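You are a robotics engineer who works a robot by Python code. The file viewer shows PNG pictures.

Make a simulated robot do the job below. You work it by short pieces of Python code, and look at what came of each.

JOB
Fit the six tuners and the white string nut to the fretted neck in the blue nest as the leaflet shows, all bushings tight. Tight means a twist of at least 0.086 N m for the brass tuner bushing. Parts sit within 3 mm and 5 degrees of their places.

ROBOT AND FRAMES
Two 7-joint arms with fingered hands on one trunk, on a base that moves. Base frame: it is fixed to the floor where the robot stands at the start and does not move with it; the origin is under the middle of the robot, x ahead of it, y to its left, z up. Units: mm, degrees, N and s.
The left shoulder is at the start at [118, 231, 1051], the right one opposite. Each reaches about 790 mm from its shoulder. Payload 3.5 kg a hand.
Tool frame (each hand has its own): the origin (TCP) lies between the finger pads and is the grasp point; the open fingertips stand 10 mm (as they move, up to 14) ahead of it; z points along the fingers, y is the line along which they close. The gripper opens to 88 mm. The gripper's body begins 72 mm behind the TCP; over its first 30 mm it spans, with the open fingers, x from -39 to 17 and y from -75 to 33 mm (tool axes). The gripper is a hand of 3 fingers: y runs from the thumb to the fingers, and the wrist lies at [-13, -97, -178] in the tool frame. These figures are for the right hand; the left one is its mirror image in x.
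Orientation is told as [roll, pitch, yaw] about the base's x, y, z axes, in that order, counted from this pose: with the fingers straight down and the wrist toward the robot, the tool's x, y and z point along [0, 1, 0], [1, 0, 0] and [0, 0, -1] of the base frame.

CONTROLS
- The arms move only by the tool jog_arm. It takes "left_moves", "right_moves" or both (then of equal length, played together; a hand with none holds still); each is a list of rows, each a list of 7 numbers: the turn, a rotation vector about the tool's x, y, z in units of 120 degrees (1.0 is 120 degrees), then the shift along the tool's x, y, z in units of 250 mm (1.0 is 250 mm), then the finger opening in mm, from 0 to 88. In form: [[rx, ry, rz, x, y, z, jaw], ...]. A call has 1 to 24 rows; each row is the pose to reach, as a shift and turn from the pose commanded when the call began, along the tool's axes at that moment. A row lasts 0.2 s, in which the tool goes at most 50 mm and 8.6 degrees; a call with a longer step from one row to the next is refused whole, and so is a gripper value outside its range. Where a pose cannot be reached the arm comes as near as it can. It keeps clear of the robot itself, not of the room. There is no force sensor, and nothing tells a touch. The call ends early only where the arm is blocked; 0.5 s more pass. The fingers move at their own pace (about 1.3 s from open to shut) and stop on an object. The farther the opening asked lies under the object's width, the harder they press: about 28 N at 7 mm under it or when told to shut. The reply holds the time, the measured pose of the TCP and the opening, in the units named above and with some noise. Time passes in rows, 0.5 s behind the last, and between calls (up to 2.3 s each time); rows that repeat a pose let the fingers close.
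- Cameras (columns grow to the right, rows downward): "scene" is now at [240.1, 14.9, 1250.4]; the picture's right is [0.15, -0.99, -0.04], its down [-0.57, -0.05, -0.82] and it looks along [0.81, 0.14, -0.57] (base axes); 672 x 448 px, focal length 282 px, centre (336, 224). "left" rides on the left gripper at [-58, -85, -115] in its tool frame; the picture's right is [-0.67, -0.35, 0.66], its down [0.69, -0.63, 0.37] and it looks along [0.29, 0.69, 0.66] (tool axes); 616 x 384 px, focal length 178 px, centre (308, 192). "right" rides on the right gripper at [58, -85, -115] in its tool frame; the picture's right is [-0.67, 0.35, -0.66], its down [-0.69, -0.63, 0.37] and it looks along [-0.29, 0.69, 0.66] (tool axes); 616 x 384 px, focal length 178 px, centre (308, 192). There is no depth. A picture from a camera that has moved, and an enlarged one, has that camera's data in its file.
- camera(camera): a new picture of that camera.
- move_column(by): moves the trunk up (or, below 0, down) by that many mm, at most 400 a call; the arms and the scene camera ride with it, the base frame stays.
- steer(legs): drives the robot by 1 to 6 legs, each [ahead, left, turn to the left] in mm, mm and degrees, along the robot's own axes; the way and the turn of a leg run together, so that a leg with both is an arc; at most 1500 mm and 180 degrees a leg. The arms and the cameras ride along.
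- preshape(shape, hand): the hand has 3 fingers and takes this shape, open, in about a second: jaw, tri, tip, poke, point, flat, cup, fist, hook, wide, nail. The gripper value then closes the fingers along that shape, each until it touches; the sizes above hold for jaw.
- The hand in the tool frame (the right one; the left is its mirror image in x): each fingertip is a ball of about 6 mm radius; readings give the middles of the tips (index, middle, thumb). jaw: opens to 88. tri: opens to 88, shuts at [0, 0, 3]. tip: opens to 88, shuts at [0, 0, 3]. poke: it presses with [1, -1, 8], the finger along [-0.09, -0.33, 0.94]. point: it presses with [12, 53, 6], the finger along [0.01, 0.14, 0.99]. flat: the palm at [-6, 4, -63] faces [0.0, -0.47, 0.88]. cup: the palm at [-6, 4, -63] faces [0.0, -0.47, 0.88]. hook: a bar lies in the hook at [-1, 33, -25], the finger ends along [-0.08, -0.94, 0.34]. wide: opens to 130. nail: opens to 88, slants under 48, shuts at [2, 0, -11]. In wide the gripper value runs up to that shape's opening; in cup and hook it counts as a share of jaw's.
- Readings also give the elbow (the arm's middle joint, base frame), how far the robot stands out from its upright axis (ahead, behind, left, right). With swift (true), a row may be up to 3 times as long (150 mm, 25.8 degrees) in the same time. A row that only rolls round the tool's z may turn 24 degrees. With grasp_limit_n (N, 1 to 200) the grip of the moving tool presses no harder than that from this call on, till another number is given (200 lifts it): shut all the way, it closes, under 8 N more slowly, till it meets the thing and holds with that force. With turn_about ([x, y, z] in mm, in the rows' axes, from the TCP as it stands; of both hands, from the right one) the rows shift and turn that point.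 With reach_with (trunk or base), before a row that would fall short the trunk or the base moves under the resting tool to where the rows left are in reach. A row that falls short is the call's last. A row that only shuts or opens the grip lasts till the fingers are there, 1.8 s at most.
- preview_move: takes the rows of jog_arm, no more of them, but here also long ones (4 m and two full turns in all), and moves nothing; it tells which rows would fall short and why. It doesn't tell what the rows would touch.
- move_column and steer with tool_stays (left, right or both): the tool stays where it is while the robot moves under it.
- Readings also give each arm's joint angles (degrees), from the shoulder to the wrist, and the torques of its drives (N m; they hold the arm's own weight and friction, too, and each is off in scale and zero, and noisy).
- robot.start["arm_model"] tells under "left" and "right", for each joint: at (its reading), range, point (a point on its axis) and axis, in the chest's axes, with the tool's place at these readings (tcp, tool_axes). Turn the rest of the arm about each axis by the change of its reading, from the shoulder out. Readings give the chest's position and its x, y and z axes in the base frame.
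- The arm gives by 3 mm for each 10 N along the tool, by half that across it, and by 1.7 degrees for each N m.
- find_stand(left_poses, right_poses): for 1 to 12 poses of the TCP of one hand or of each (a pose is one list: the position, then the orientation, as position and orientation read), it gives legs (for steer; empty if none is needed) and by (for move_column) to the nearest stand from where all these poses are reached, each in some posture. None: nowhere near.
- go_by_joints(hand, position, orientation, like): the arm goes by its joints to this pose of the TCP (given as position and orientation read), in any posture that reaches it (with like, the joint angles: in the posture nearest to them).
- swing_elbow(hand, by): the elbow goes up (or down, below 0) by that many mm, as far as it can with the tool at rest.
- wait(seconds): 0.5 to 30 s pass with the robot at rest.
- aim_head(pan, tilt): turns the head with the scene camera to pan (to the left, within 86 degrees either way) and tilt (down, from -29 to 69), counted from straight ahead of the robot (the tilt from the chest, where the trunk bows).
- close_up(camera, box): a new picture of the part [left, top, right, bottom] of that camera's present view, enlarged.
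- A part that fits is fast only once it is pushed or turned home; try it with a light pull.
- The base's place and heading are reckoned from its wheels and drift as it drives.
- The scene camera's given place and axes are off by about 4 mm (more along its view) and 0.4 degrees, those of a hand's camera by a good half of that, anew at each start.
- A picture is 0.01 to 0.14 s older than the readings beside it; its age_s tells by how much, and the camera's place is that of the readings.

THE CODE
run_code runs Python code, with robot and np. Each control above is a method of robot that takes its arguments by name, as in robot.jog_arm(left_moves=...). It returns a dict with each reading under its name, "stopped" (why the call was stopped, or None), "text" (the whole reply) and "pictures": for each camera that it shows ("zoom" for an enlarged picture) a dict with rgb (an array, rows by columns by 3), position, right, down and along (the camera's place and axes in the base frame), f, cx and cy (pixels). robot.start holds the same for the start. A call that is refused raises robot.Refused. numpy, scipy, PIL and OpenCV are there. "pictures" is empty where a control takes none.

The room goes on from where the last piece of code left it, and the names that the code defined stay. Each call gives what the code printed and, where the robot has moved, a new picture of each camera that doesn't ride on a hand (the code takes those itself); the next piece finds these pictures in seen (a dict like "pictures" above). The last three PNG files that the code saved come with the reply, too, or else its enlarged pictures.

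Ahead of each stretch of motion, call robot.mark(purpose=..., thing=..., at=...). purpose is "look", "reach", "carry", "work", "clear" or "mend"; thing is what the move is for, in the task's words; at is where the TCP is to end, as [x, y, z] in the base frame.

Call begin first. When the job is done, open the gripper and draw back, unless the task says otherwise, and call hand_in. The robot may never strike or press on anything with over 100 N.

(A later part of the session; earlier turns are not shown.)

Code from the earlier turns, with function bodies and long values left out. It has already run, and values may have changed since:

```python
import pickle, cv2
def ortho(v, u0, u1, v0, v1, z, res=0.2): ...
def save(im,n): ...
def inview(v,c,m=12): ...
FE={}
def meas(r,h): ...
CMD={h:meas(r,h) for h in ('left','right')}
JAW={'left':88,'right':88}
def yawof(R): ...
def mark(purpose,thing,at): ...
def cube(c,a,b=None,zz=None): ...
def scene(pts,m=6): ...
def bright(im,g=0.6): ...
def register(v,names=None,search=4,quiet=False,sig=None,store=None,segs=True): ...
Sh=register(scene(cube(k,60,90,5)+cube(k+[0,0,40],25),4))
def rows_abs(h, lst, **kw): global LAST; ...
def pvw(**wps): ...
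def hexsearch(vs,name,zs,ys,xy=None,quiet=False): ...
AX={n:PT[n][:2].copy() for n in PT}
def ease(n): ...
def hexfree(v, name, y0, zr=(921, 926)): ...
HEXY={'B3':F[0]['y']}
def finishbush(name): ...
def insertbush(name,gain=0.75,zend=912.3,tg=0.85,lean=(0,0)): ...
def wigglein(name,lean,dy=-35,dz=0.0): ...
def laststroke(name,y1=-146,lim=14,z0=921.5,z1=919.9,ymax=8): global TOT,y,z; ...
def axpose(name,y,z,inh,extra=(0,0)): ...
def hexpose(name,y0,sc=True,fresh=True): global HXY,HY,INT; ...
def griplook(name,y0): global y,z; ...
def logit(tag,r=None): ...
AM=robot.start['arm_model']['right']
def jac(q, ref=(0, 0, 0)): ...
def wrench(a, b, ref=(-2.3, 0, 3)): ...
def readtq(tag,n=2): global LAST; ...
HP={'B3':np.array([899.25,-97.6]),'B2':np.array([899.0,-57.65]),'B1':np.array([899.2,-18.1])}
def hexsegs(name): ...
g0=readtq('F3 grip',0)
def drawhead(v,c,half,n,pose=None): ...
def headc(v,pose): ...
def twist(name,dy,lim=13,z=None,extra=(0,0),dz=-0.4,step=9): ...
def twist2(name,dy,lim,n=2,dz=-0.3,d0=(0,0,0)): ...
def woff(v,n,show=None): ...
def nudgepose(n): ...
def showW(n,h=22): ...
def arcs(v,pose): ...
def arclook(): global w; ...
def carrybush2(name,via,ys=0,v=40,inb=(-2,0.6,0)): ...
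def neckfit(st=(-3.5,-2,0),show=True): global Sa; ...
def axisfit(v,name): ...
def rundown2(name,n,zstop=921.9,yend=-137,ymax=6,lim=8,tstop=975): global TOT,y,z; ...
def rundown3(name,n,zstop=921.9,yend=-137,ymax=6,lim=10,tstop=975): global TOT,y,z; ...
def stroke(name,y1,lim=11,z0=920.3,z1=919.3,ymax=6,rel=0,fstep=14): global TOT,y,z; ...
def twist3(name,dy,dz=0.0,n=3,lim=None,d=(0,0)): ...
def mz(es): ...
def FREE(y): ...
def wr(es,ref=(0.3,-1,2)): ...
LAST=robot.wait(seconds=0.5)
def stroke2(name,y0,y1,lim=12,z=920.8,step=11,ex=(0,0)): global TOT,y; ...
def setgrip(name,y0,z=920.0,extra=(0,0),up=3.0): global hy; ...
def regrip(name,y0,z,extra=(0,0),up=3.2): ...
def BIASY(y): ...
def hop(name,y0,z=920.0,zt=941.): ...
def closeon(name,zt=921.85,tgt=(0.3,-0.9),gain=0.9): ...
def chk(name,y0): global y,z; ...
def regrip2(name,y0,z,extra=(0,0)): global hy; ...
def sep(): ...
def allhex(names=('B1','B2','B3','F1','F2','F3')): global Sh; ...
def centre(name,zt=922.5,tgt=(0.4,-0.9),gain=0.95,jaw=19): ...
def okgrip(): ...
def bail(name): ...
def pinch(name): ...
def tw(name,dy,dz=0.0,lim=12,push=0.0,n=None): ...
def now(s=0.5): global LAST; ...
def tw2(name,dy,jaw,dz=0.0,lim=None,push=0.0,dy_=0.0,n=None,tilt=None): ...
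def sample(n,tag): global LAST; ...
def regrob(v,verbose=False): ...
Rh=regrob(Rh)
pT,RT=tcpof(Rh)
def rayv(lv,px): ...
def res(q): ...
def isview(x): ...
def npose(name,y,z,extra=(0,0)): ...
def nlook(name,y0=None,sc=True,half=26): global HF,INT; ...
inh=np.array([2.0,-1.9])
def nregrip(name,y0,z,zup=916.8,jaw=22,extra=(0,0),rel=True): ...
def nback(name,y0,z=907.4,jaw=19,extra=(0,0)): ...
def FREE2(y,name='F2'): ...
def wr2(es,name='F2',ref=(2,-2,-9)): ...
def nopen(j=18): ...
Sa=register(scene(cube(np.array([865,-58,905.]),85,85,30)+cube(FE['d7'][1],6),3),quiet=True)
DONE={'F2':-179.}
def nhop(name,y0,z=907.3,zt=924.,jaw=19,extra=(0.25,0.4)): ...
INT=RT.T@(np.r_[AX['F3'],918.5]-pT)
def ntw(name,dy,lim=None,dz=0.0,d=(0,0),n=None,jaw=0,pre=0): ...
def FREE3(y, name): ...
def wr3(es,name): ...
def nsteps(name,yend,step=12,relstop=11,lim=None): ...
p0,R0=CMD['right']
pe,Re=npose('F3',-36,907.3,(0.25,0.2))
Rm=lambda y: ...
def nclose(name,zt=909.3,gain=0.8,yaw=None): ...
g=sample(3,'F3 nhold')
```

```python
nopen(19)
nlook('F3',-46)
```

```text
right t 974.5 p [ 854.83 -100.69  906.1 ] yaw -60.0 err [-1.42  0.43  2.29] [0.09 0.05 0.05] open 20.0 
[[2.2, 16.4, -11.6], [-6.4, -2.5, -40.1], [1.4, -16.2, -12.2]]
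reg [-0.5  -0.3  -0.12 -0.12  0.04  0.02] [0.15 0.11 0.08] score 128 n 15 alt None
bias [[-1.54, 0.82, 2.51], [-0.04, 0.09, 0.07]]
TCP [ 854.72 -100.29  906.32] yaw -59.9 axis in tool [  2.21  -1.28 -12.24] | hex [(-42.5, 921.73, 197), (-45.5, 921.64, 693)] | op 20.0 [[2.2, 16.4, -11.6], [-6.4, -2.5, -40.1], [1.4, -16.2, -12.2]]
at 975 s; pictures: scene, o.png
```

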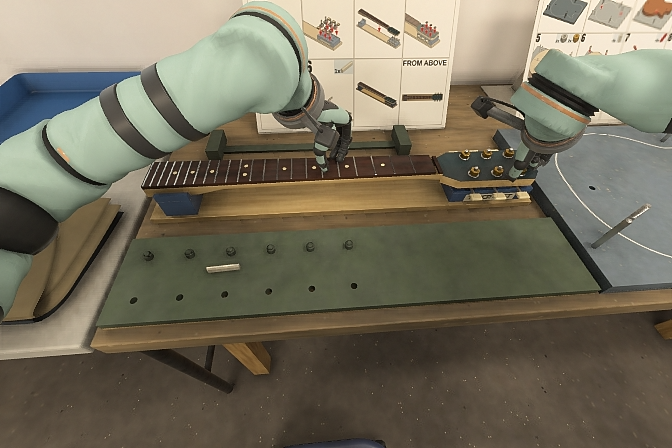

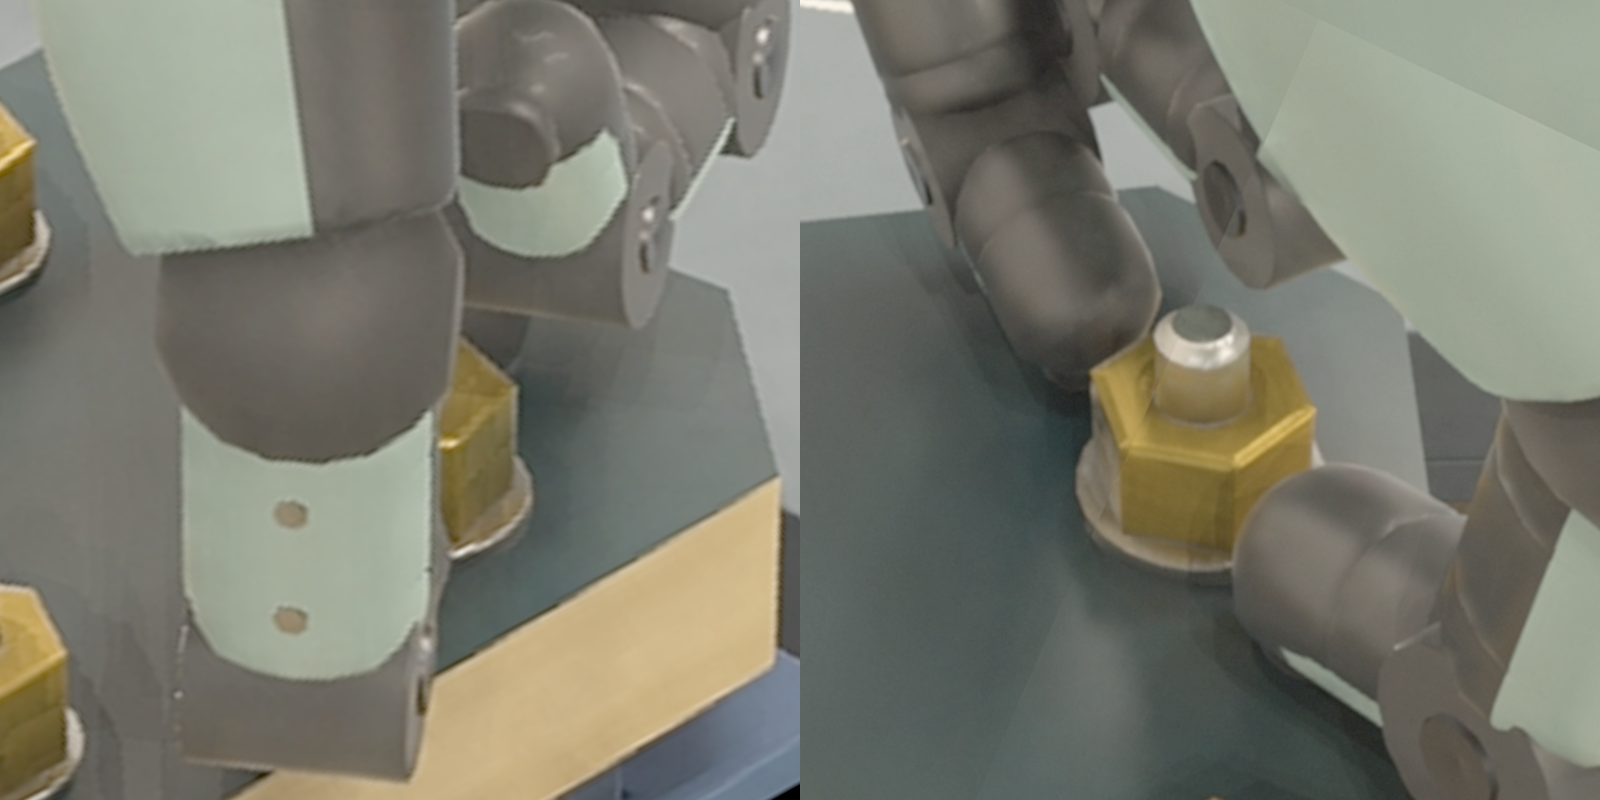

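```python
HEXY['F3']=-165.5;hexsegs('F3')
def hexrel(name,ylo,yhi):
    # hex yaw in the hand picture, searched only where it can be
    xy,s_=axisfit(Rh,name);d=np.r_[Rh['position'][:2]-xy,0];d/=np.linalg.norm(d);r_=np.array([-d[1],d[0]]);best=None
    for s in np.arange(-0.6,0.61,0.2):
        z,y,out=hexsearch([Rh],name,np.arange(921.3,922.15,0.08),np.arange(ylo,yhi+0.1,0.5),xy=xy+s*r_,quiet=True)
        if best is None or out[0][3]>best[0]: best=(out[0][3],y,z,s)
    return best
def nchk(name,g,ylo=None):
    global HX
    y1=yawof(CMD['right'][1]);nlook(name,y1+8,sc=False);b=hexrel(name,y1+0.0,y1+30);HX=b[1];t=LAST['right_fingertips'];w=wr3(g,name)
    print('   ==> hex %.1f (score %d) rel %.1f'%(b[1],b[0],b[1]-yawof(RT)),'wrench',w,'tips x',t[0][0],t[2][0],'sep %.1f'%sep(),'TCP z %.2f'%pT[2],'gauge %.3f'%((6*(1.8-t[2][0])-w[0])*0.0065))
    return b[1]-yawof(RT)
nback('F3',-44,z=907.1,extra=(0.25,0.2));nlook('F3',-45,sc=False)
if nclose('F3'):
    ntw('F3',-1,dz=-3.1,n=2)
    ntw('F3',-13,lim=18,pre=3,n=2);g=sample(2,'F3 nhold');nchk('F3',g)
```

```text
right t 975.5 p [ 855.43 -100.06  910.9 ] yaw -43.7 err [-1.87  0.17  3.8 ] [0.06 0.35 0.34] open 20.0 
[11.21, -0.87, 6.81, -2.07, -0.34, -0.22, 0.01]
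reg [ 0.06  0.42 -0.78 -0.08  0.04 -0.07] [0.14 0.14 0.12] score 127 n 12 alt (109, array([ 1.8, -0.4, -3. ]))
bias [[-1.68, 0.19, 3.03], [-0.02, 0.39, 0.28]]
TCP [ 855.62 -100.05  910.13] yaw -43.7 axis in tool [ 1.78 -1.24 -8.42] | hex [(-42.0, 922.03, 726)] | op 20.0 [[2.2, 16.4, -11.6], [-6.4, -2.5, -40.1], [1.4, -16.2, -12.2]]
right t 977.2 p [ 855.35 -100.18  908.9 ] yaw -44.0 err [-2.2   0.55  2.45] [0.21 0.22 0.05] open 9.2 
   closed [[2.8, 8.8, -11.2], [-7.8, -2.9, -45.3], [1.7, -11.9, -12.3]] sep 20.7 OK
right t 978.0 p [854.71 -99.49 907.1 ] yaw -44.6 err [-2.81  1.23  3.75] [0.28 0.28 0.45] open 9.3 
    [[2.8, 8.8, -11.2], [1.7, -11.9, -12.3]] sep 20.7 [9.17, -1.62, 5.32, -1.06, 0.11, -0.45, 0.05]
right t 979.6 p [855.41 -99.97 907.5 ] yaw -57.9 err [-1.67  0.56  4.15] [-0.03 -0.14  0.05] open 5.2 
    [[3.8, 6.0, -10.7], [0.9, -12.0, -12.5]] sep 18.0 [10.71, -0.65, 4.74, -1.06, 0.2, -0.04, -0.06]
F3 nhold mean [10.85  -0.773  4.853 -0.85   0.18  -0.    -0.083] sd [0.612 0.11  0.147 0.408 0.281 0.036 0.078]
    [[3.4, 7.7, -11.6], [-0.7, -13.0, -12.0]] sep 20.7 op 6.0 z [ 855.8 -100.1  905.6]
reg [ 0.4  -0.5  -0.13 -0.05 -0.04 -0.1 ] [0.15 0.11 0.09] score 133 n 15 alt None
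bias [[-1.09, 0.02, 2.96], [0.14, -0.16, -0.04]]
TCP [ 855.99 -100.5   906.31] yaw -58.0 axis in tool [  1.36  -2.06 -12.27] | hex [(-45.50000000000001, 921.5, 445)] | op 6.0 [[3.4, 7.7, -11.6], [-7.2, -0.3, -42.2], [-0.7, -13.0, -12.0]]
   ==> hex -45.5 (score 434) rel 12.5 wrench [-0.668 -1.543  4.009 -0.045] tips x 3.4 -0.7 sep 20.7 TCP z 906.31 gauge 0.102
at 981 s; pictures: scene, o.png
```

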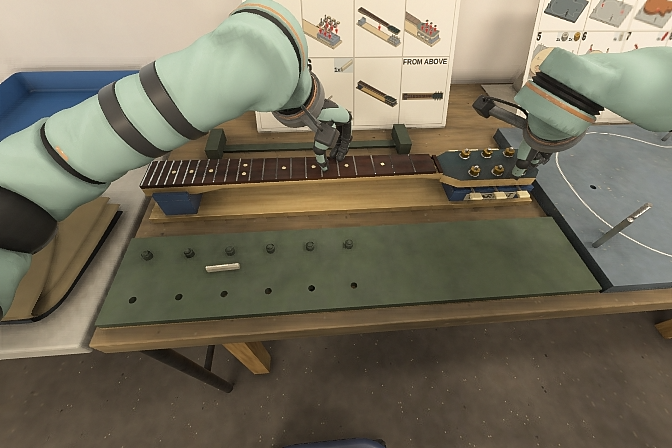

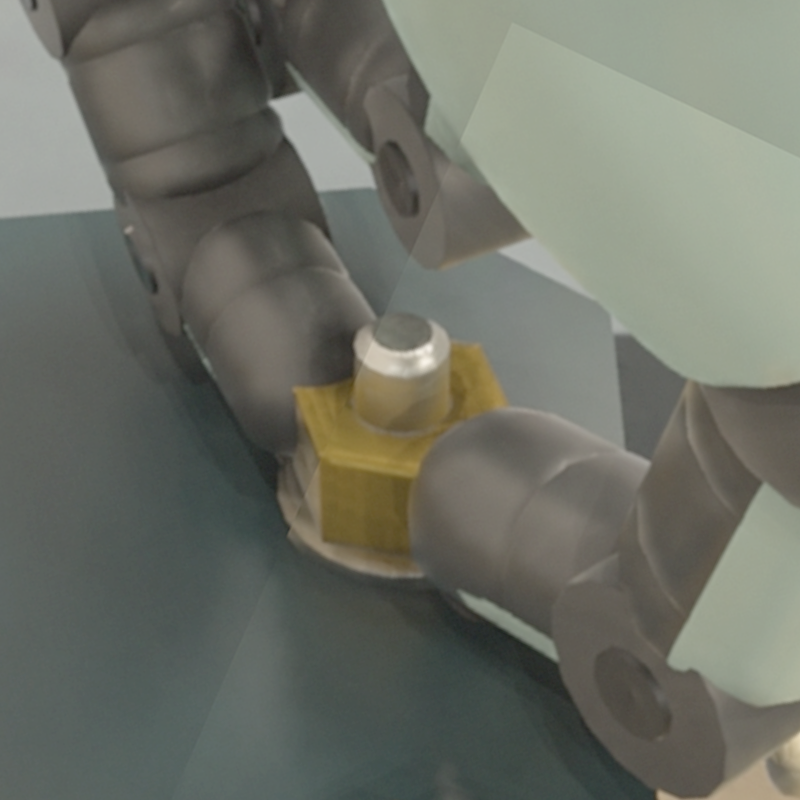

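```python
nopen(19);DONE['F3']=-163.;HEXY['F3']=-163.;hexsegs('F3')
nlook('F3',-44)
for n in ('B1','B2','B3','F1','F2'):
    f=hexfree(Sh,n,HEXY[n],zr=(921,923.5));g_=hexfree(Rh,n,HEXY[n],zr=(921,923.5)) if inview(Rh,np.r_[AX[n],920],12) else None
    print(n,'scene',f['xy'].round(2),'z %.2f y %.1f sc %d'%(f['z'],f['y'],f['score']),'| hand',None if g_ is None else (g_['xy'].round(2),round(g_['z'],2),g_['y'],int(g_['score'])))
```

```text
right t 981.8 p [855.19 -99.91 906.5 ] yaw -58.1 err [-1.88  0.62  3.15] [-0.   -0.   -0.05] open 19.7 
[[1.3, 16.2, -9.6], [-8.1, -2.4, -40.0], [1.6, -15.4, -11.8]]
reg [-0.54 -0.25 -0.53 -0.13  0.03 -0.03] [0.15 0.12 0.08] score 135 n 13 alt (77, array([-0.4, -0.2,  0. ]))
bias [[-1.89, 0.61, 3.14], [-0.13, 0.03, -0.08]]
TCP [855.19 -99.91 906.49] yaw -58.1 axis in tool [  1.66  -1.11 -12.06] | hex [(-54.0, 922.46, 177), (-44.0, 921.63, 643)] | op 19.7 [[1.3, 16.2, -9.6], [-8.1, -2.4, -40.0], [1.6, -15.4, -11.8]]
B1 scene [900.19 -18.36] z 921.87 y -132.0 sc 865 | hand (array([899.65, -18.12]), 922.26, -133.5, 1318)
B2 scene [900.47 -58.17] z 921.93 y -85.0 sc 754 | hand (array([900.02, -57.94]), 921.91, -86.0, 1070)
B3 scene [900.49 -98.26] z 922.03 y -48.0 sc 830 | hand (array([900.24, -98.01]), 922.04, -46.0, 1079)
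F1 scene [856.33 -18.26] z 921.86 y -66.0 sc 1073 | hand (array([856.04, -18.01]), 922.23, -66.0, 772)
F2 scene [855.87 -58.11] z 921.80 y -175.0 sc 811 | hand (array([855.55, -57.8 ]), 922.16, -173.5, 1126)
at 982 s; pictures: scene, o.png
```

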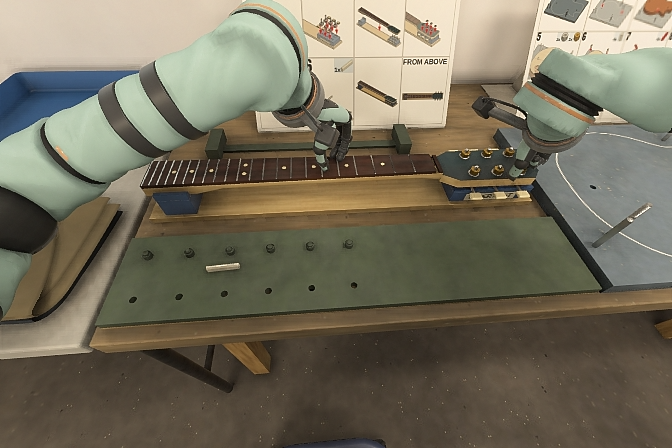

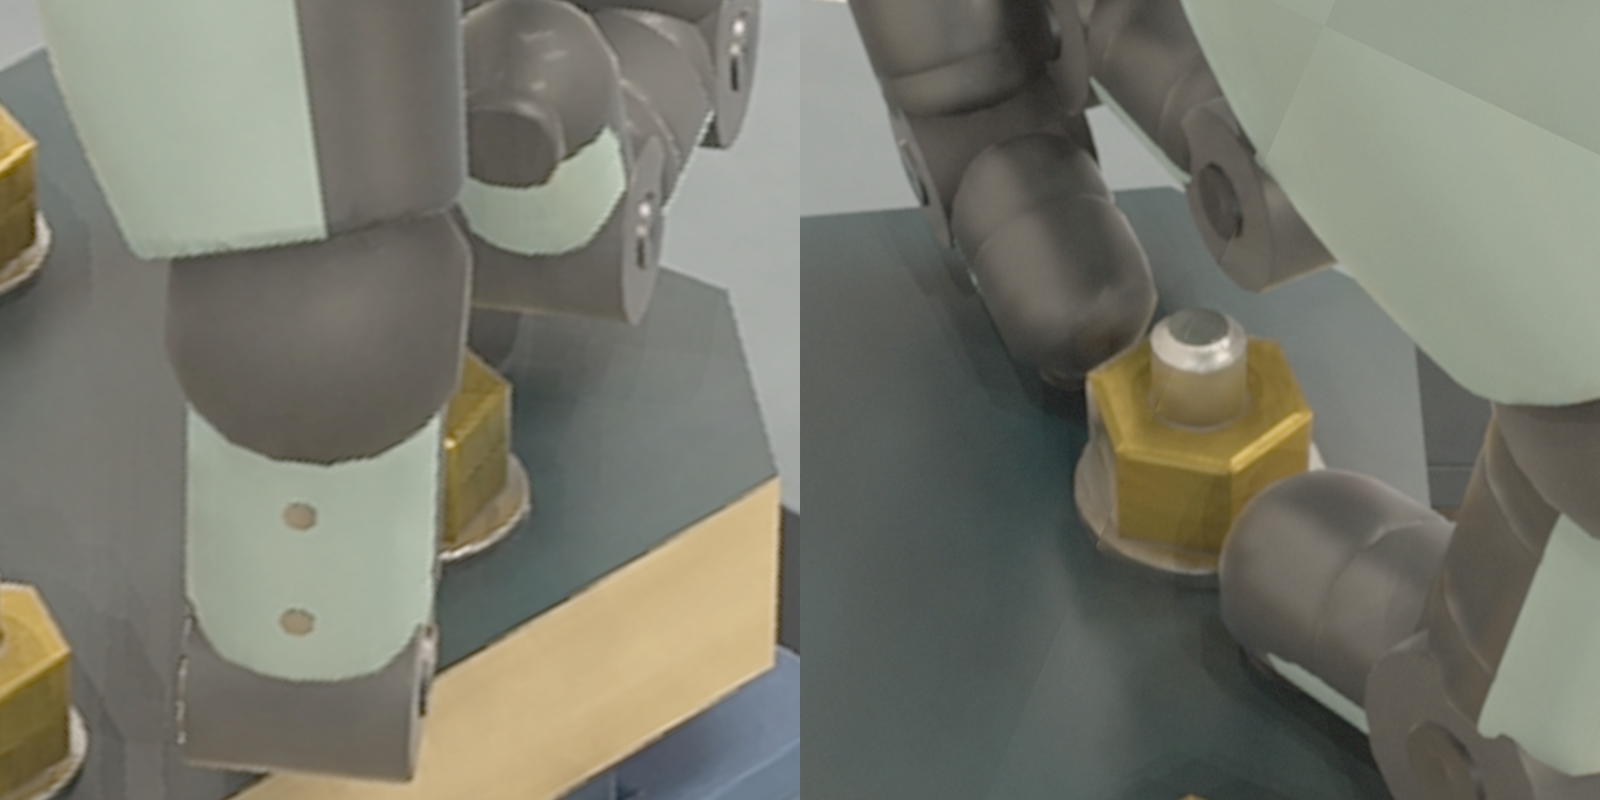

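```python
Sold=Sa
Snew=register(scene(cube(np.array([865,-58,905.]),85,85,30)+cube(FE['d7'][1],6),3),quiet=True)
A_=[bright(ortho(v,790,870,-130,15,898.5,0.1),0.6) for v in (Sold,Snew)]
save(np.vstack(A_),'o.png');print(Sold['dv'].round(2),Snew['dv'].round(2))
g0,g1=[cv2.cvtColor(a,cv2.COLOR_RGB2GRAY) for a in A_]
save(np.dstack([g0,g1,g1]),'o2.png')
```

```text
Traceback (most recent call last):
  File "code406", line 4, in <module>
    save(np.vstack(A_),'o.png');print(Sold['dv'].round(2),Snew['dv'].round(2))
                                      ~~~~^^^^^^
KeyError: 'dv'
at 982 s; pictures: o.png
```

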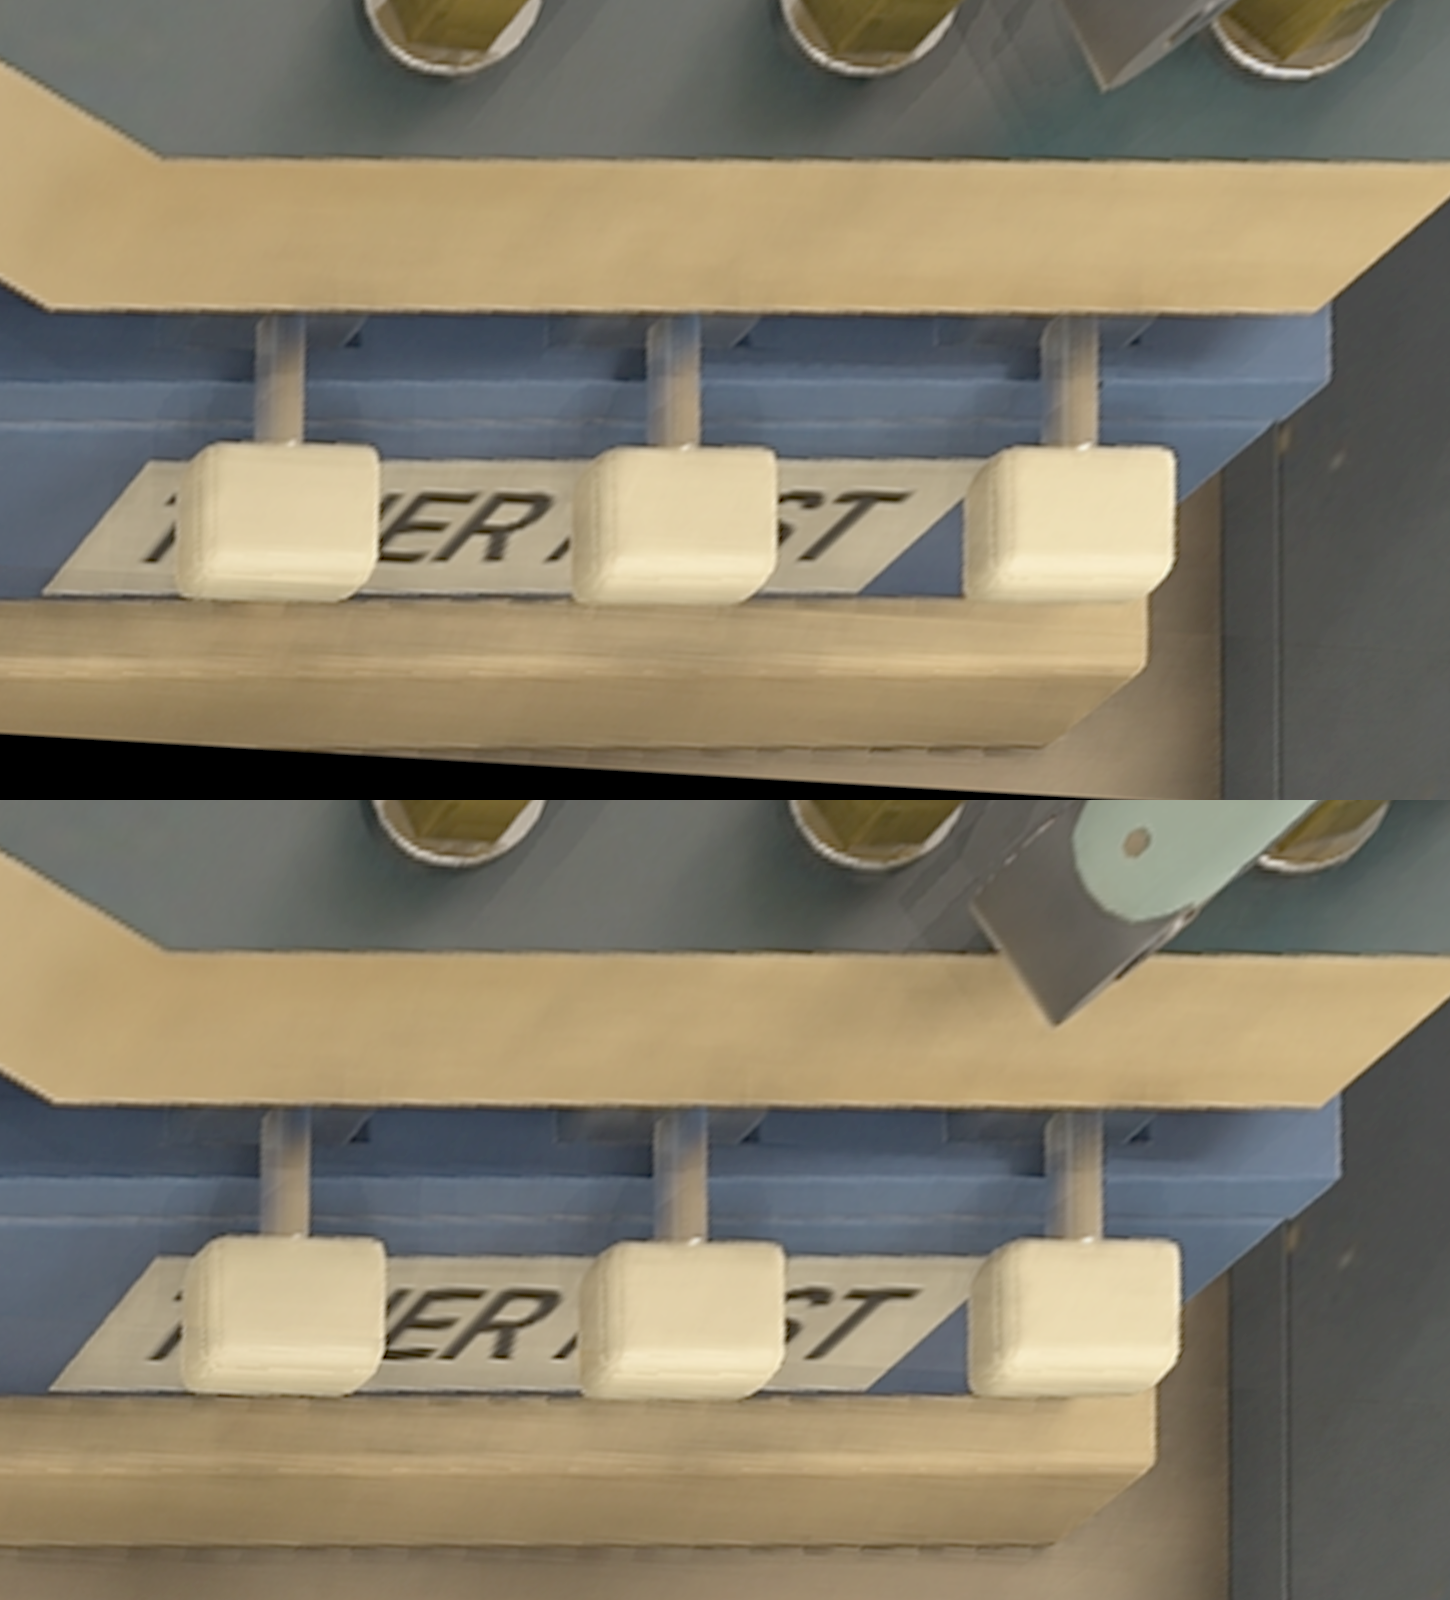

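```python
register(Sold,quiet=True)
for n in ('F1','F2','B1','B2','B3'):
    print(n,[(f['y'],round(f['z'],2),int(f['score'])) for f in (hexfree(v,n,HEXY[n],zr=(921,923.5)) for v in (Sold,Snew))])
print(robot.start['text'][:1500])
```

```text
F1 [(-69.5, 921.86, 1091), (-65.5, 921.86, 1091)]
F2 [(-178.5, 921.86, 823), (-175.0, 921.83, 800)]
B1 [(-132.5, 921.94, 862), (-132.0, 921.88, 844)]
B2 [(-87.5, 921.96, 753), (-85.0, 921.91, 764)]
B3 [(-51.0, 922.0, 789), (-48.0, 922.0, 866)]
time: 0.0
left_position: [441.9, 230.4, 1145.3]
left_orientation: [-0.2, 0.1, 0.0]
left_opening: 87.7
left_shape: jaw
left_fingertips: [[-4.5, 48.6, 1.5], [9.2, 49.9, 3.0], [0.6, -49.6, 1.3]]
left_joint angles: [121.6, 87.8, -49.9, 117.9, 144.7, -127.9, 106.6]
left_joint torques: [7.61, 0.88, 3.44, -2.68, -0.22, 0.08, 0.06]
left_elbow: [250.2, 473.1, 1177.7]
right_position: [450.3, -121.3, 1177.0]
right_orientation: [-0.1, 0.1, 0.1]
right_opening: 87.7
right_shape: jaw
right_fingertips: [[4.9, 49.1, 2.1], [-9.1, 50.9, 2.9], [0.5, -49.9, 1.5]]
right_joint angles: [145.2, 70.0, -72.7, 108.0, -120.2, 121.5, -150.5]
right_joint torques: [10.5, 0.06, 4.49, -3.99, -0.37, -0.38, -0.01]
right_elbow: [284.9, -389.6, 1248.3]
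trunk travel left (down, up): [-125.0, 330.0]
robot x, y, heading: [-1.9, -4.1, 0.0]
stands out: [515.0, 265.0, 541.0, 454.0]
chest position: [59.7, -0.3, 1039.0]
chest axes: [[0.9585, -0.0001, -0.285], [0.0, 1.0, -0.0004], [0.285, 0.0004, 0.9585]]
head pan, tilt: [8.7, 18.6]
at 982 s; pictures: none, as the robot has not moved
```

```python
HEXY.update(F1=-66.,F2=-175.,B1=-132.5,B2=-85.5,B3=-47.5);HP.update(B2=np.array([899.8,-57.75]),B3=np.array([899.8,-97.65]),B1=np.array([899.45,-17.95]))
for n in HEXY: hexsegs(n)
AX['B3']=np.array([899.85,-97.7]);AX['B2']=np.array([899.8,-57.75]);AX['B1']=np.array([899.5,-18.0]);AX['F1']=np.array([855.75,-17.85])
for yy in (8,12):
    pe,Re=npose('B3',yy,904.)
    print(yy,str(pvw(right=[(pe+[0,0,24],-30,19),(pe+[0,0,20],yy,19),(pe,Re,19)]))[:300])
print({k:AM[k][6] for k in ('range',)},AM['range'])
```

```text
8 (11, 'every row is in reach')
12 (11, 'every row is in reach')
{'range': [-172.0, 172.0]} [[-66.0, 170.0], [-23.0, 147.0], [-147.0, 147.0], [2.0, 144.0], [-164.0, 164.0], [-164.0, 164.0], [-172.0, 172.0]]
at 982 s; pictures: scene
```

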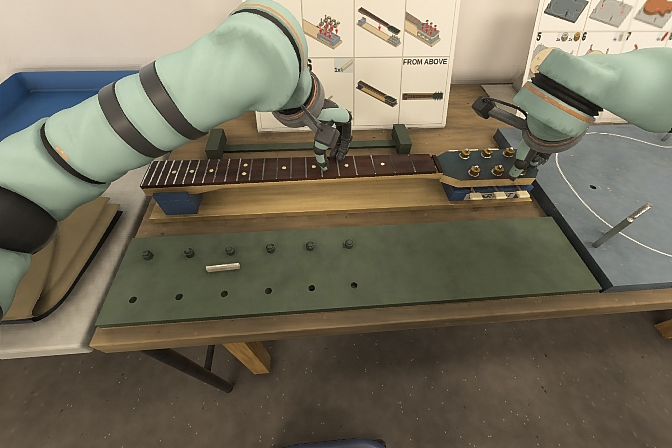

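```python
nhop('B3',12,z=907.2,extra=(0.4,0.1))
```

```text
right t 984.5 p [902.51 -98.17 907.5 ] yaw 12.2 err [-0.68  1.24  0.3 ] [-0.    0.    0.25] open 19.4 
[11.0, -0.25, 6.86, -2.07, -0.14, -0.42, 0.04]
reg [ 0.37 -0.67  1.03  0.05  0.14 -0.08] [0.08 0.13 0.11] score 170 n 15 alt None
bias [[-1.46, 0.15, 1.42], [0.05, 0.14, 0.17]]
TCP [901.74 -99.26 908.62] yaw 12.2 axis in tool [ 1.93 -1.19 -9.93] | hex [(-48.5, 921.93, 541), (-45.5, 922.06, 840)] | op 19.4 [[1.3, 16.2, -9.6], [-8.1, -2.4, -40.0], [1.6, -15.4, -11.8]]
[array([900.22, -98.17]), array([900.24, -97.69])]
at 985 s; pictures: scene, o.png
```

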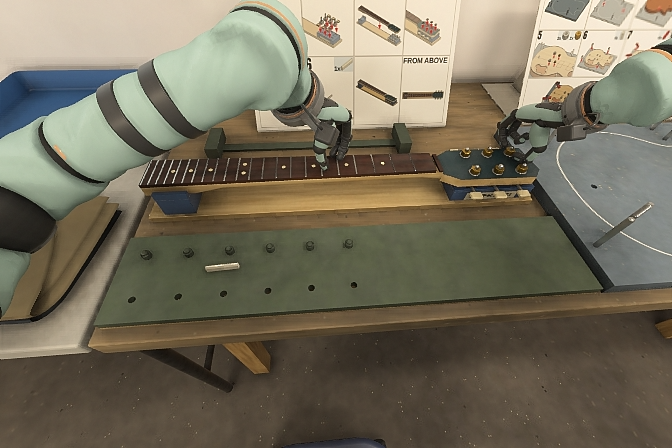

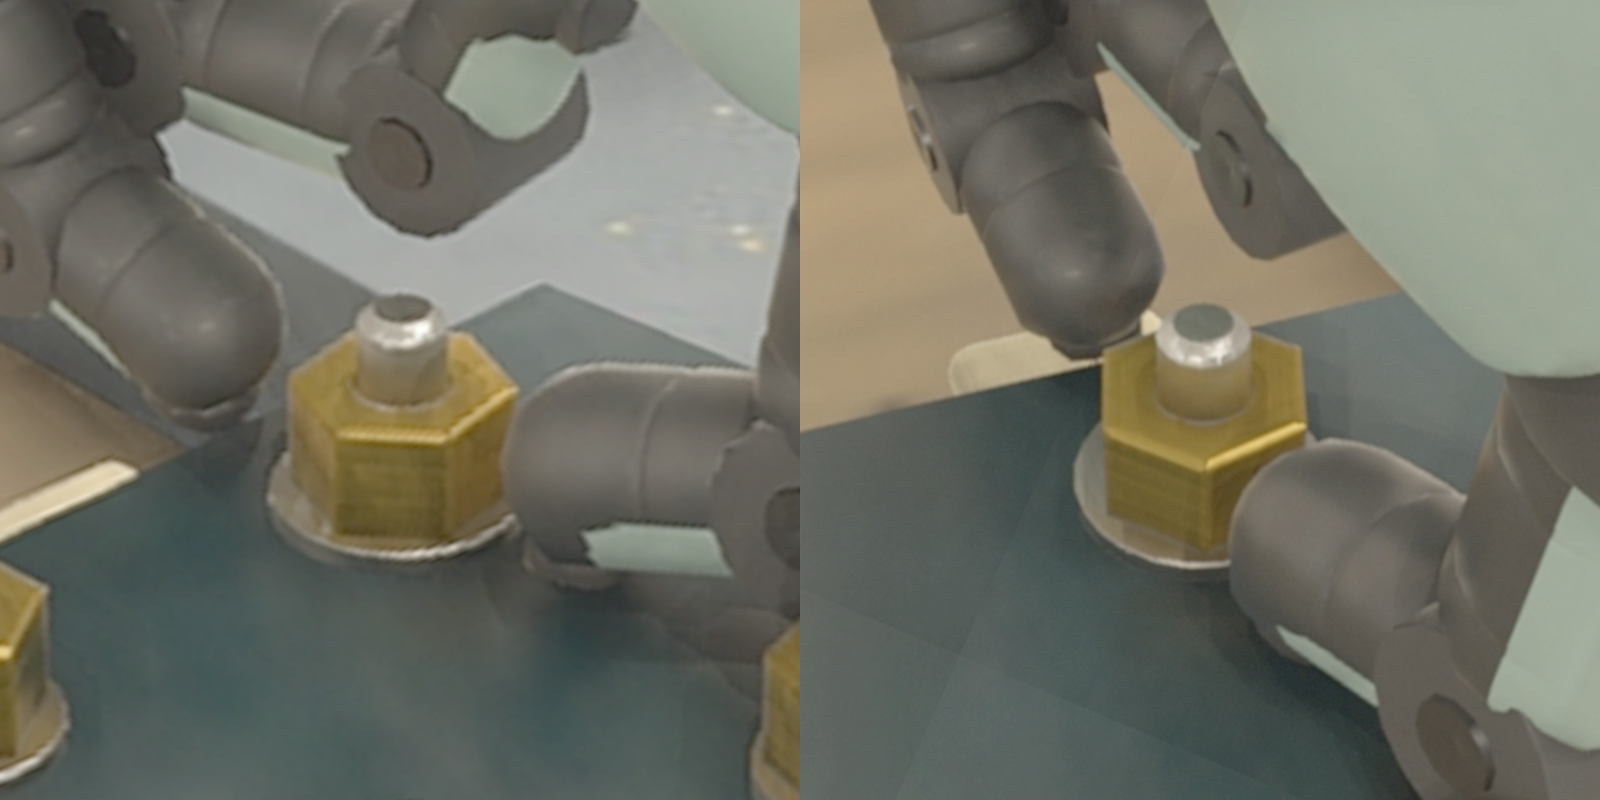

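```python
import inspect
print(INT,pT)
ok=nclose('B3')
if ok:
    ntw('B3',-1,dz=904.3-CMD['right'][0][2],n=2)
    ntw('B3',-14,lim=15,pre=3,n=2)
    g=sample(2,'B3 nhold');nchk('B3',g)
```

```text
[ 1.93282054 -1.19322536 -9.92504963] [901.73833875 -99.25699912 908.61687688]
right t 986.1 p [900.33 -98.99 909.7 ] yaw 12.2 err [-3.43  0.35  1.93] [0.1  0.02 0.25] open 9.5 
   closed [[2.2, 8.7, -11.4], [-7.2, -3.0, -44.9], [1.7, -11.8, -12.0]] sep 20.5 OK
right t 986.8 p [ 901.79 -100.24  908.6 ] yaw 11.3 err [-1.94 -0.86  4.3 ] [ 0.02 -0.1   0.35] open 10.1 
    [[2.2, 8.7, -11.4], [2.0, -12.5, -12.0]] sep 21.2 [8.3, -0.59, 4.64, 0.33, 0.37, 0.41, 0.03]
right t 988.2 p [901.71 -98.22 908.8 ] yaw -2.7 err [-1.68  1.69  4.5 ] [ 0.1  -0.    0.35] open 7.6 
    [[3.8, 8.8, -9.6], [0.2, -11.5, -12.8]] sep 20.3 [9.71, 0.23, 4.27, -2.12, -0.4, 0.43, -0.13]
B3 nhold mean [ 9.21   0.313  4.433 -2.317 -0.337  0.263 -0.07 ] sd [0.435 0.18  0.225 0.174 0.093 0.156 0.056]
    [[3.8, 8.8, -9.6], [1.7, -12.0, -12.2]] sep 20.8 op 7.6 z [902.5 -98.8 908.5]
reg [ 0.53  0.31  0.29 -0.02  0.14  0.04] [0.1  0.15 0.11] score 166 n 15 alt None
bias [[-1.31, 0.97, 4.42], [-0.02, 0.14, 0.29]]
TCP [902.08 -98.94 908.72] yaw -2.7 axis in tool [ 1.13 -1.97 -9.85] | hex [(-1.0000000000000124, 921.8, 466)] | op 7.6 [[3.8, 8.8, -9.6], [-6.8, -1.4, -49.7], [1.7, -12.0, -12.2]]
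   ==> hex -1.0 (score 458) rel 1.7 wrench [-2.85  -0.589  3.771  0.029] tips x 3.8 1.7 sep 20.8 TCP z 908.72 gauge 0.022
at 989 s; pictures: scene, o.png
```

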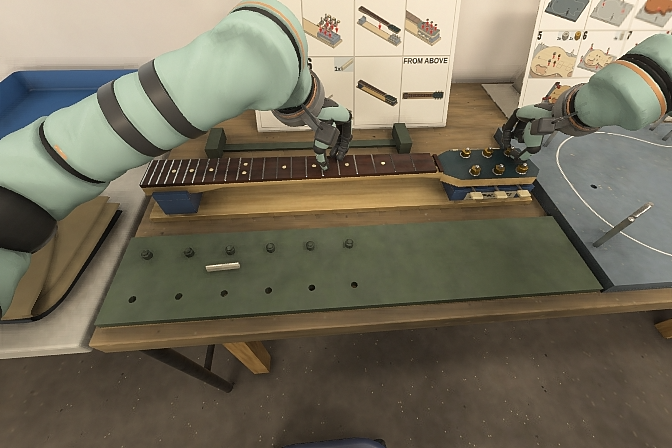

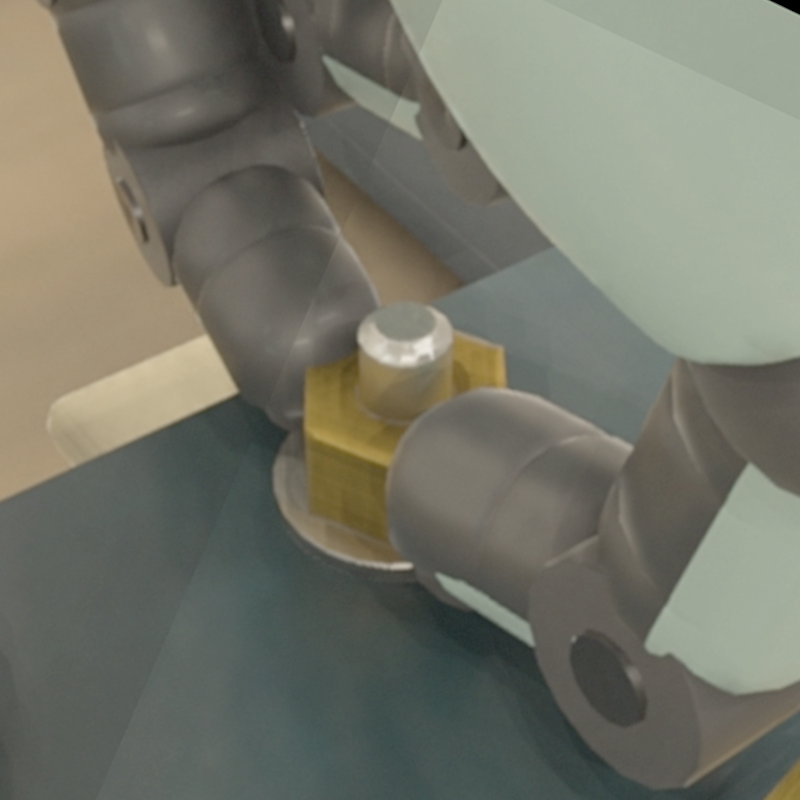

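```python
ntw('B3',-18,lim=15,n=3)
g=sample(2,'B3 nhold');nchk('B3',g)
```

```text
right t 990.3 p [902.29 -99.13 908.3 ] yaw -20.6 err [-0.59  1.11  4.  ] [0.13 0.06 0.45] open 8.2 
    [[3.8, 8.8, -9.6], [1.7, -12.0, -12.2]] sep 20.8 [8.98, -0.69, 3.78, -1.09, 0.27, 0.24, -0.01]
B3 nhold mean [ 9.007 -0.653  4.067 -0.927  0.237  0.14   0.003] sd [0.122 0.035 0.264 0.144 0.029 0.095 0.051]
    [[3.8, 8.8, -9.6], [1.7, -12.0, -12.2]] sep 20.8 op 8.2 z [902.3 -99.2 908.3]
reg [ 0.05  0.06  0.19 -0.06  0.12 -0.13] [0.13 0.13 0.11] score 153 n 5 alt (138, array([ 0.9, -0.8, -1. ]))
bias [[-1.14, 0.51, 4.03], [0.07, 0.18, 0.32]]
TCP [901.74 -99.73 908.33] yaw -20.7 axis in tool [  1.23  -2.16 -10.25] | hex [(-19.00000000000001, 921.77, 447)] | op 8.2 [[3.8, 8.8, -9.6], [-6.8, -1.4, -49.7], [1.7, -12.0, -12.2]]
   ==> hex -19.0 (score 448) rel 1.7 wrench [-0.115 -0.862  6.164  0.061] tips x 3.8 1.7 sep 20.8 TCP z 908.33 gauge 0.005
at 991 s; pictures: scene, o.png
```

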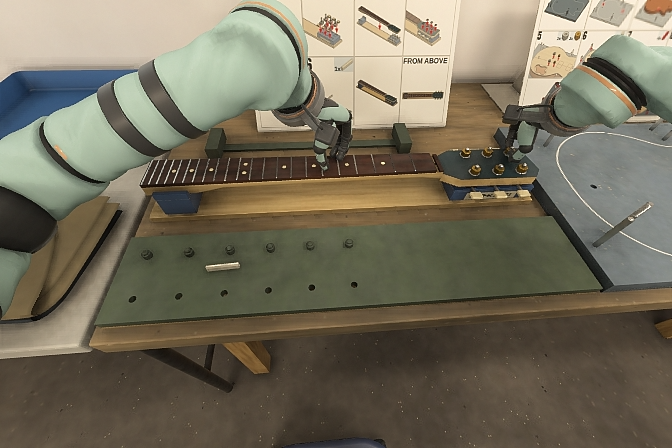

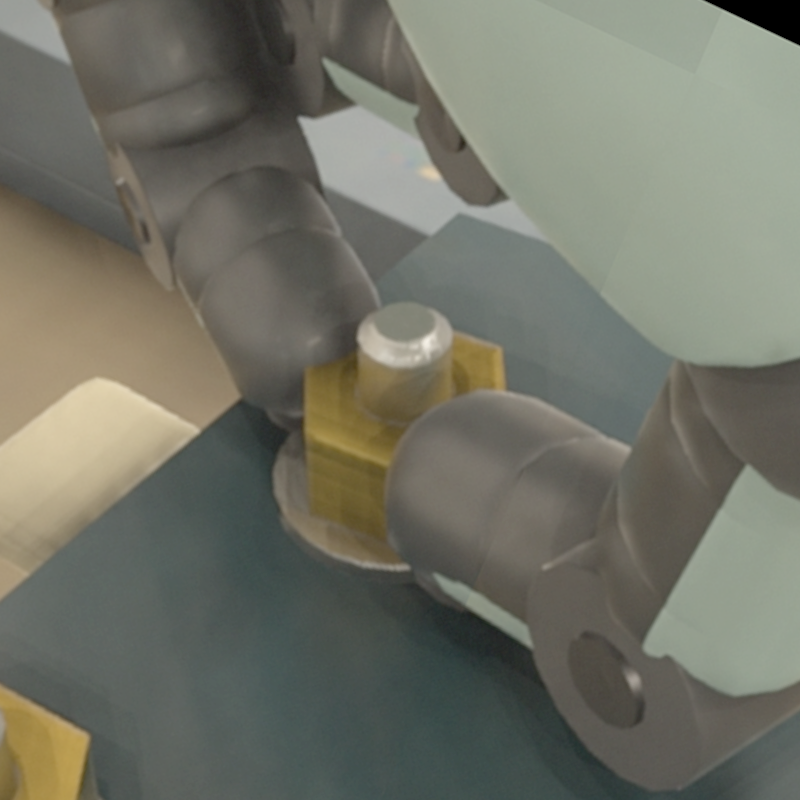

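```python
ntw('B3',-16,lim=15,dz=0.3,n=3)
g=sample(2,'B3 nhold');nchk('B3',g)
```

```text
right t 992.3 p [902.17 -99.05 908.6 ] yaw -36.5 err [-0.14  1.26  4.  ] [0.06 0.08 0.55] open 6.3 
    [[3.3, 6.9, -11.3], [1.0, -10.6, -11.8]] sep 17.5 [10.76, -0.22, 4.07, -1.26, 0.26, 0.87, -0.04]
B3 nhold mean [10.49  -0.053  4.183 -1.347  0.263  0.783 -0.047] sd [0.417 0.144 0.179 0.085 0.015 0.076 0.012]
    [[3.3, 6.9, -11.3], [1.0, -10.6, -11.8]] sep 17.5 op 6.5 z [902.1 -99.2 908.6]
reg [-0.08 -0.77 -0.44 -0.12  0.11 -0.09] [0.15 0.12 0.08] score 139 n 15 alt None
bias [[-0.81, 0.37, 3.89], [0.02, 0.13, 0.36]]
TCP [901.49 -99.94 908.49] yaw -36.6 axis in tool [  0.8   -2.32 -10.1 ] | hex [(-30.000000000000014, 921.53, 321)] | op 6.5 [[3.3, 6.9, -11.3], [-6.8, -1.4, -49.7], [1.0, -10.6, -11.8]]
   ==> hex -30.5 (score 309) rel 6.1 wrench [-4.681 -2.996  2.182  0.137] tips x 3.3 1.0 sep 17.5 TCP z 908.49 gauge 0.062
at 993 s; pictures: scene, o.png
```

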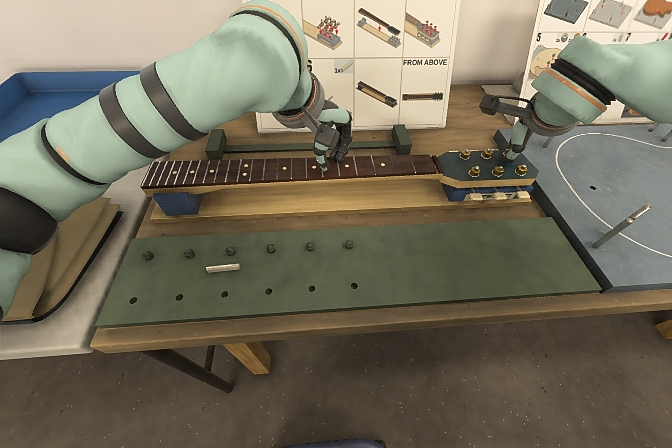

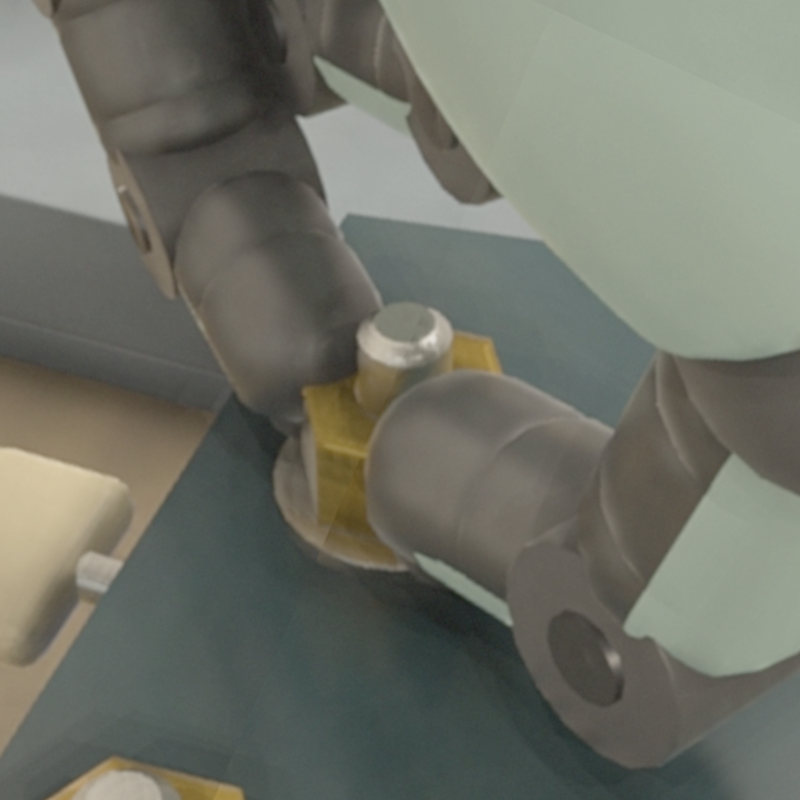

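```python
nopen(19);logit('B3 nopen')
nlook('B3',-32)
print(hexrel('B3',-50,-10))
```

```text
right t 994.5 p [899.56 -99.75 906.7 ] yaw -36.8 err [-2.75  0.56  2.1 ] [0.12 0.16 0.25] open 19.0 
[[2.0, 15.6, -10.5], [-6.9, -2.6, -41.2], [2.7, -16.1, -11.6]]
reg [ 0.89 -0.43 -0.11 -0.01  0.04 -0.02] [0.14 0.1  0.07] score 157 n 15 alt None
bias [[-1.55, -0.18, 2.09], [0.11, 0.2, 0.23]]
TCP [ 900.76 -100.5   906.69] yaw -36.8 axis in tool [  1.69  -2.03 -11.88] | hex [(-11.5, 920.76, 224), (-27.0, 921.77, 691)] | op 19.0 [[2.0, 15.6, -10.5], [-6.9, -2.6, -41.2], [2.7, -16.1, -11.6]]
(691, -27.0, 921.7800000000002, 1.1102230246251565e-16)
at 995 s; pictures: scene, o.png
```

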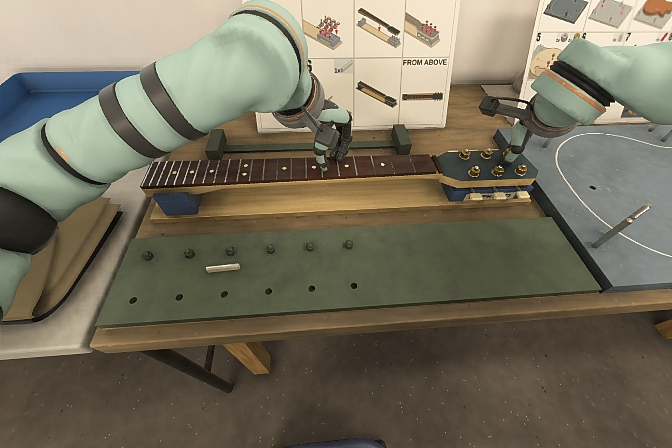

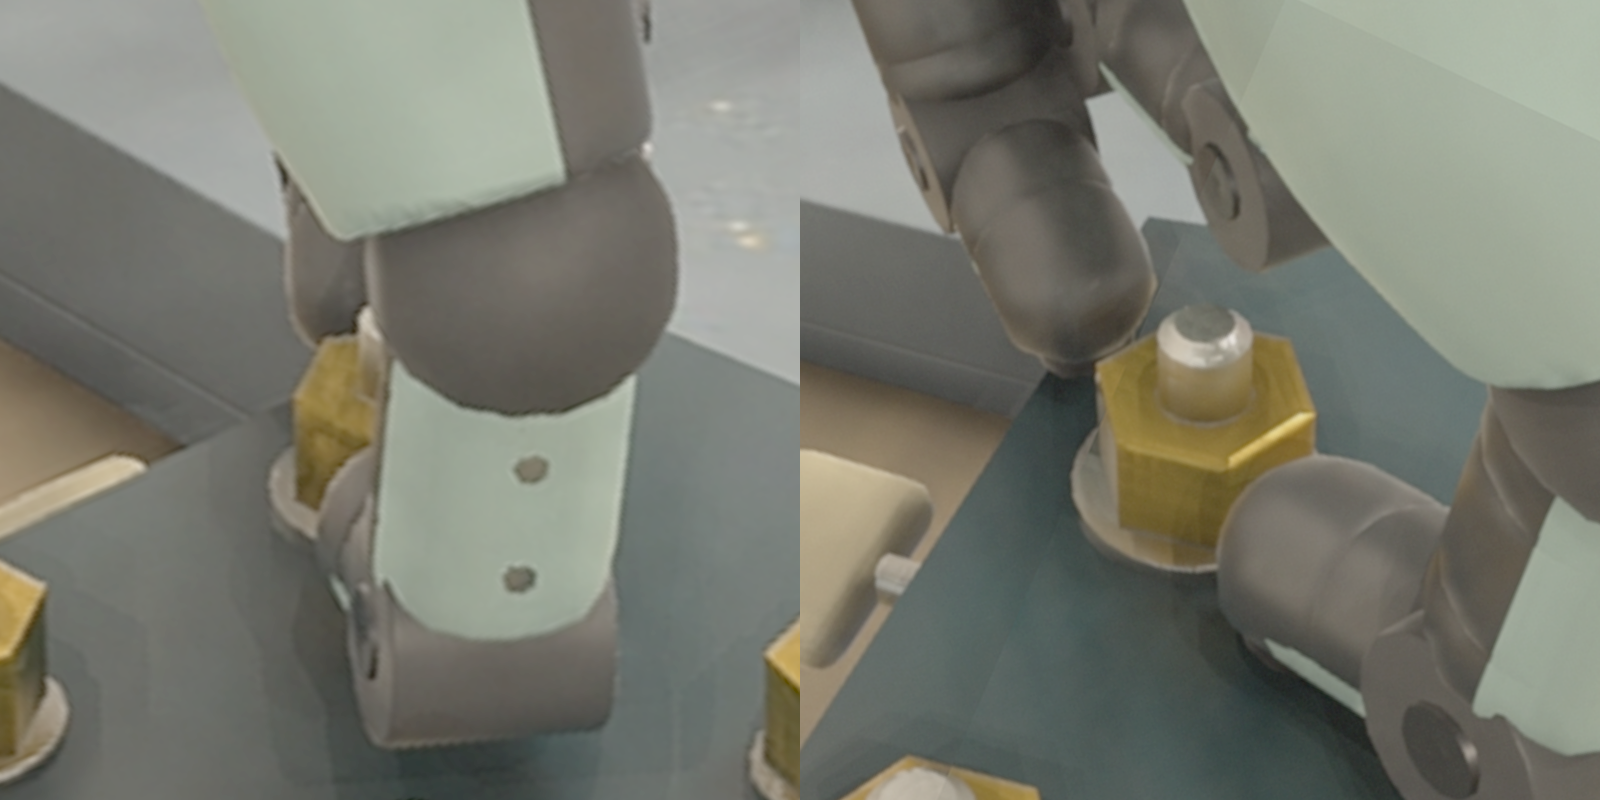

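```python
HEXY['B3']=-87.0
nback('B3',-26.5,z=907.4,extra=(0.2,0.1))
nlook('B3',-27)
```

```text
right t 995.6 p [ 898.18 -101.04  908.8 ] yaw -26.4 err [-3.75 -0.68  1.4 ] [0.22 0.45 0.05] open 19.0 
[12.32, -0.59, 6.38, -2.15, -0.42, -0.27, 0.05]
reg [ 0.52  0.54  0.44 -0.04  0.04 -0.02] [0.15 0.13 0.12] score 126 n 15 alt None
bias [[-1.76, 0.03, 1.4], [0.18, 0.49, 0.03]]
TCP [ 900.17 -100.33  908.8 ] yaw -26.5 axis in tool [ 2.2  -1.2  -9.74] | hex [(-30.5, 921.77, 246), (-24.5, 922.01, 816)] | op 19.0 [[2.0, 15.6, -10.5], [-6.7, -3.5, -40.1], [2.7, -16.1, -11.6]]
at 996 s; pictures: scene, o.png
```

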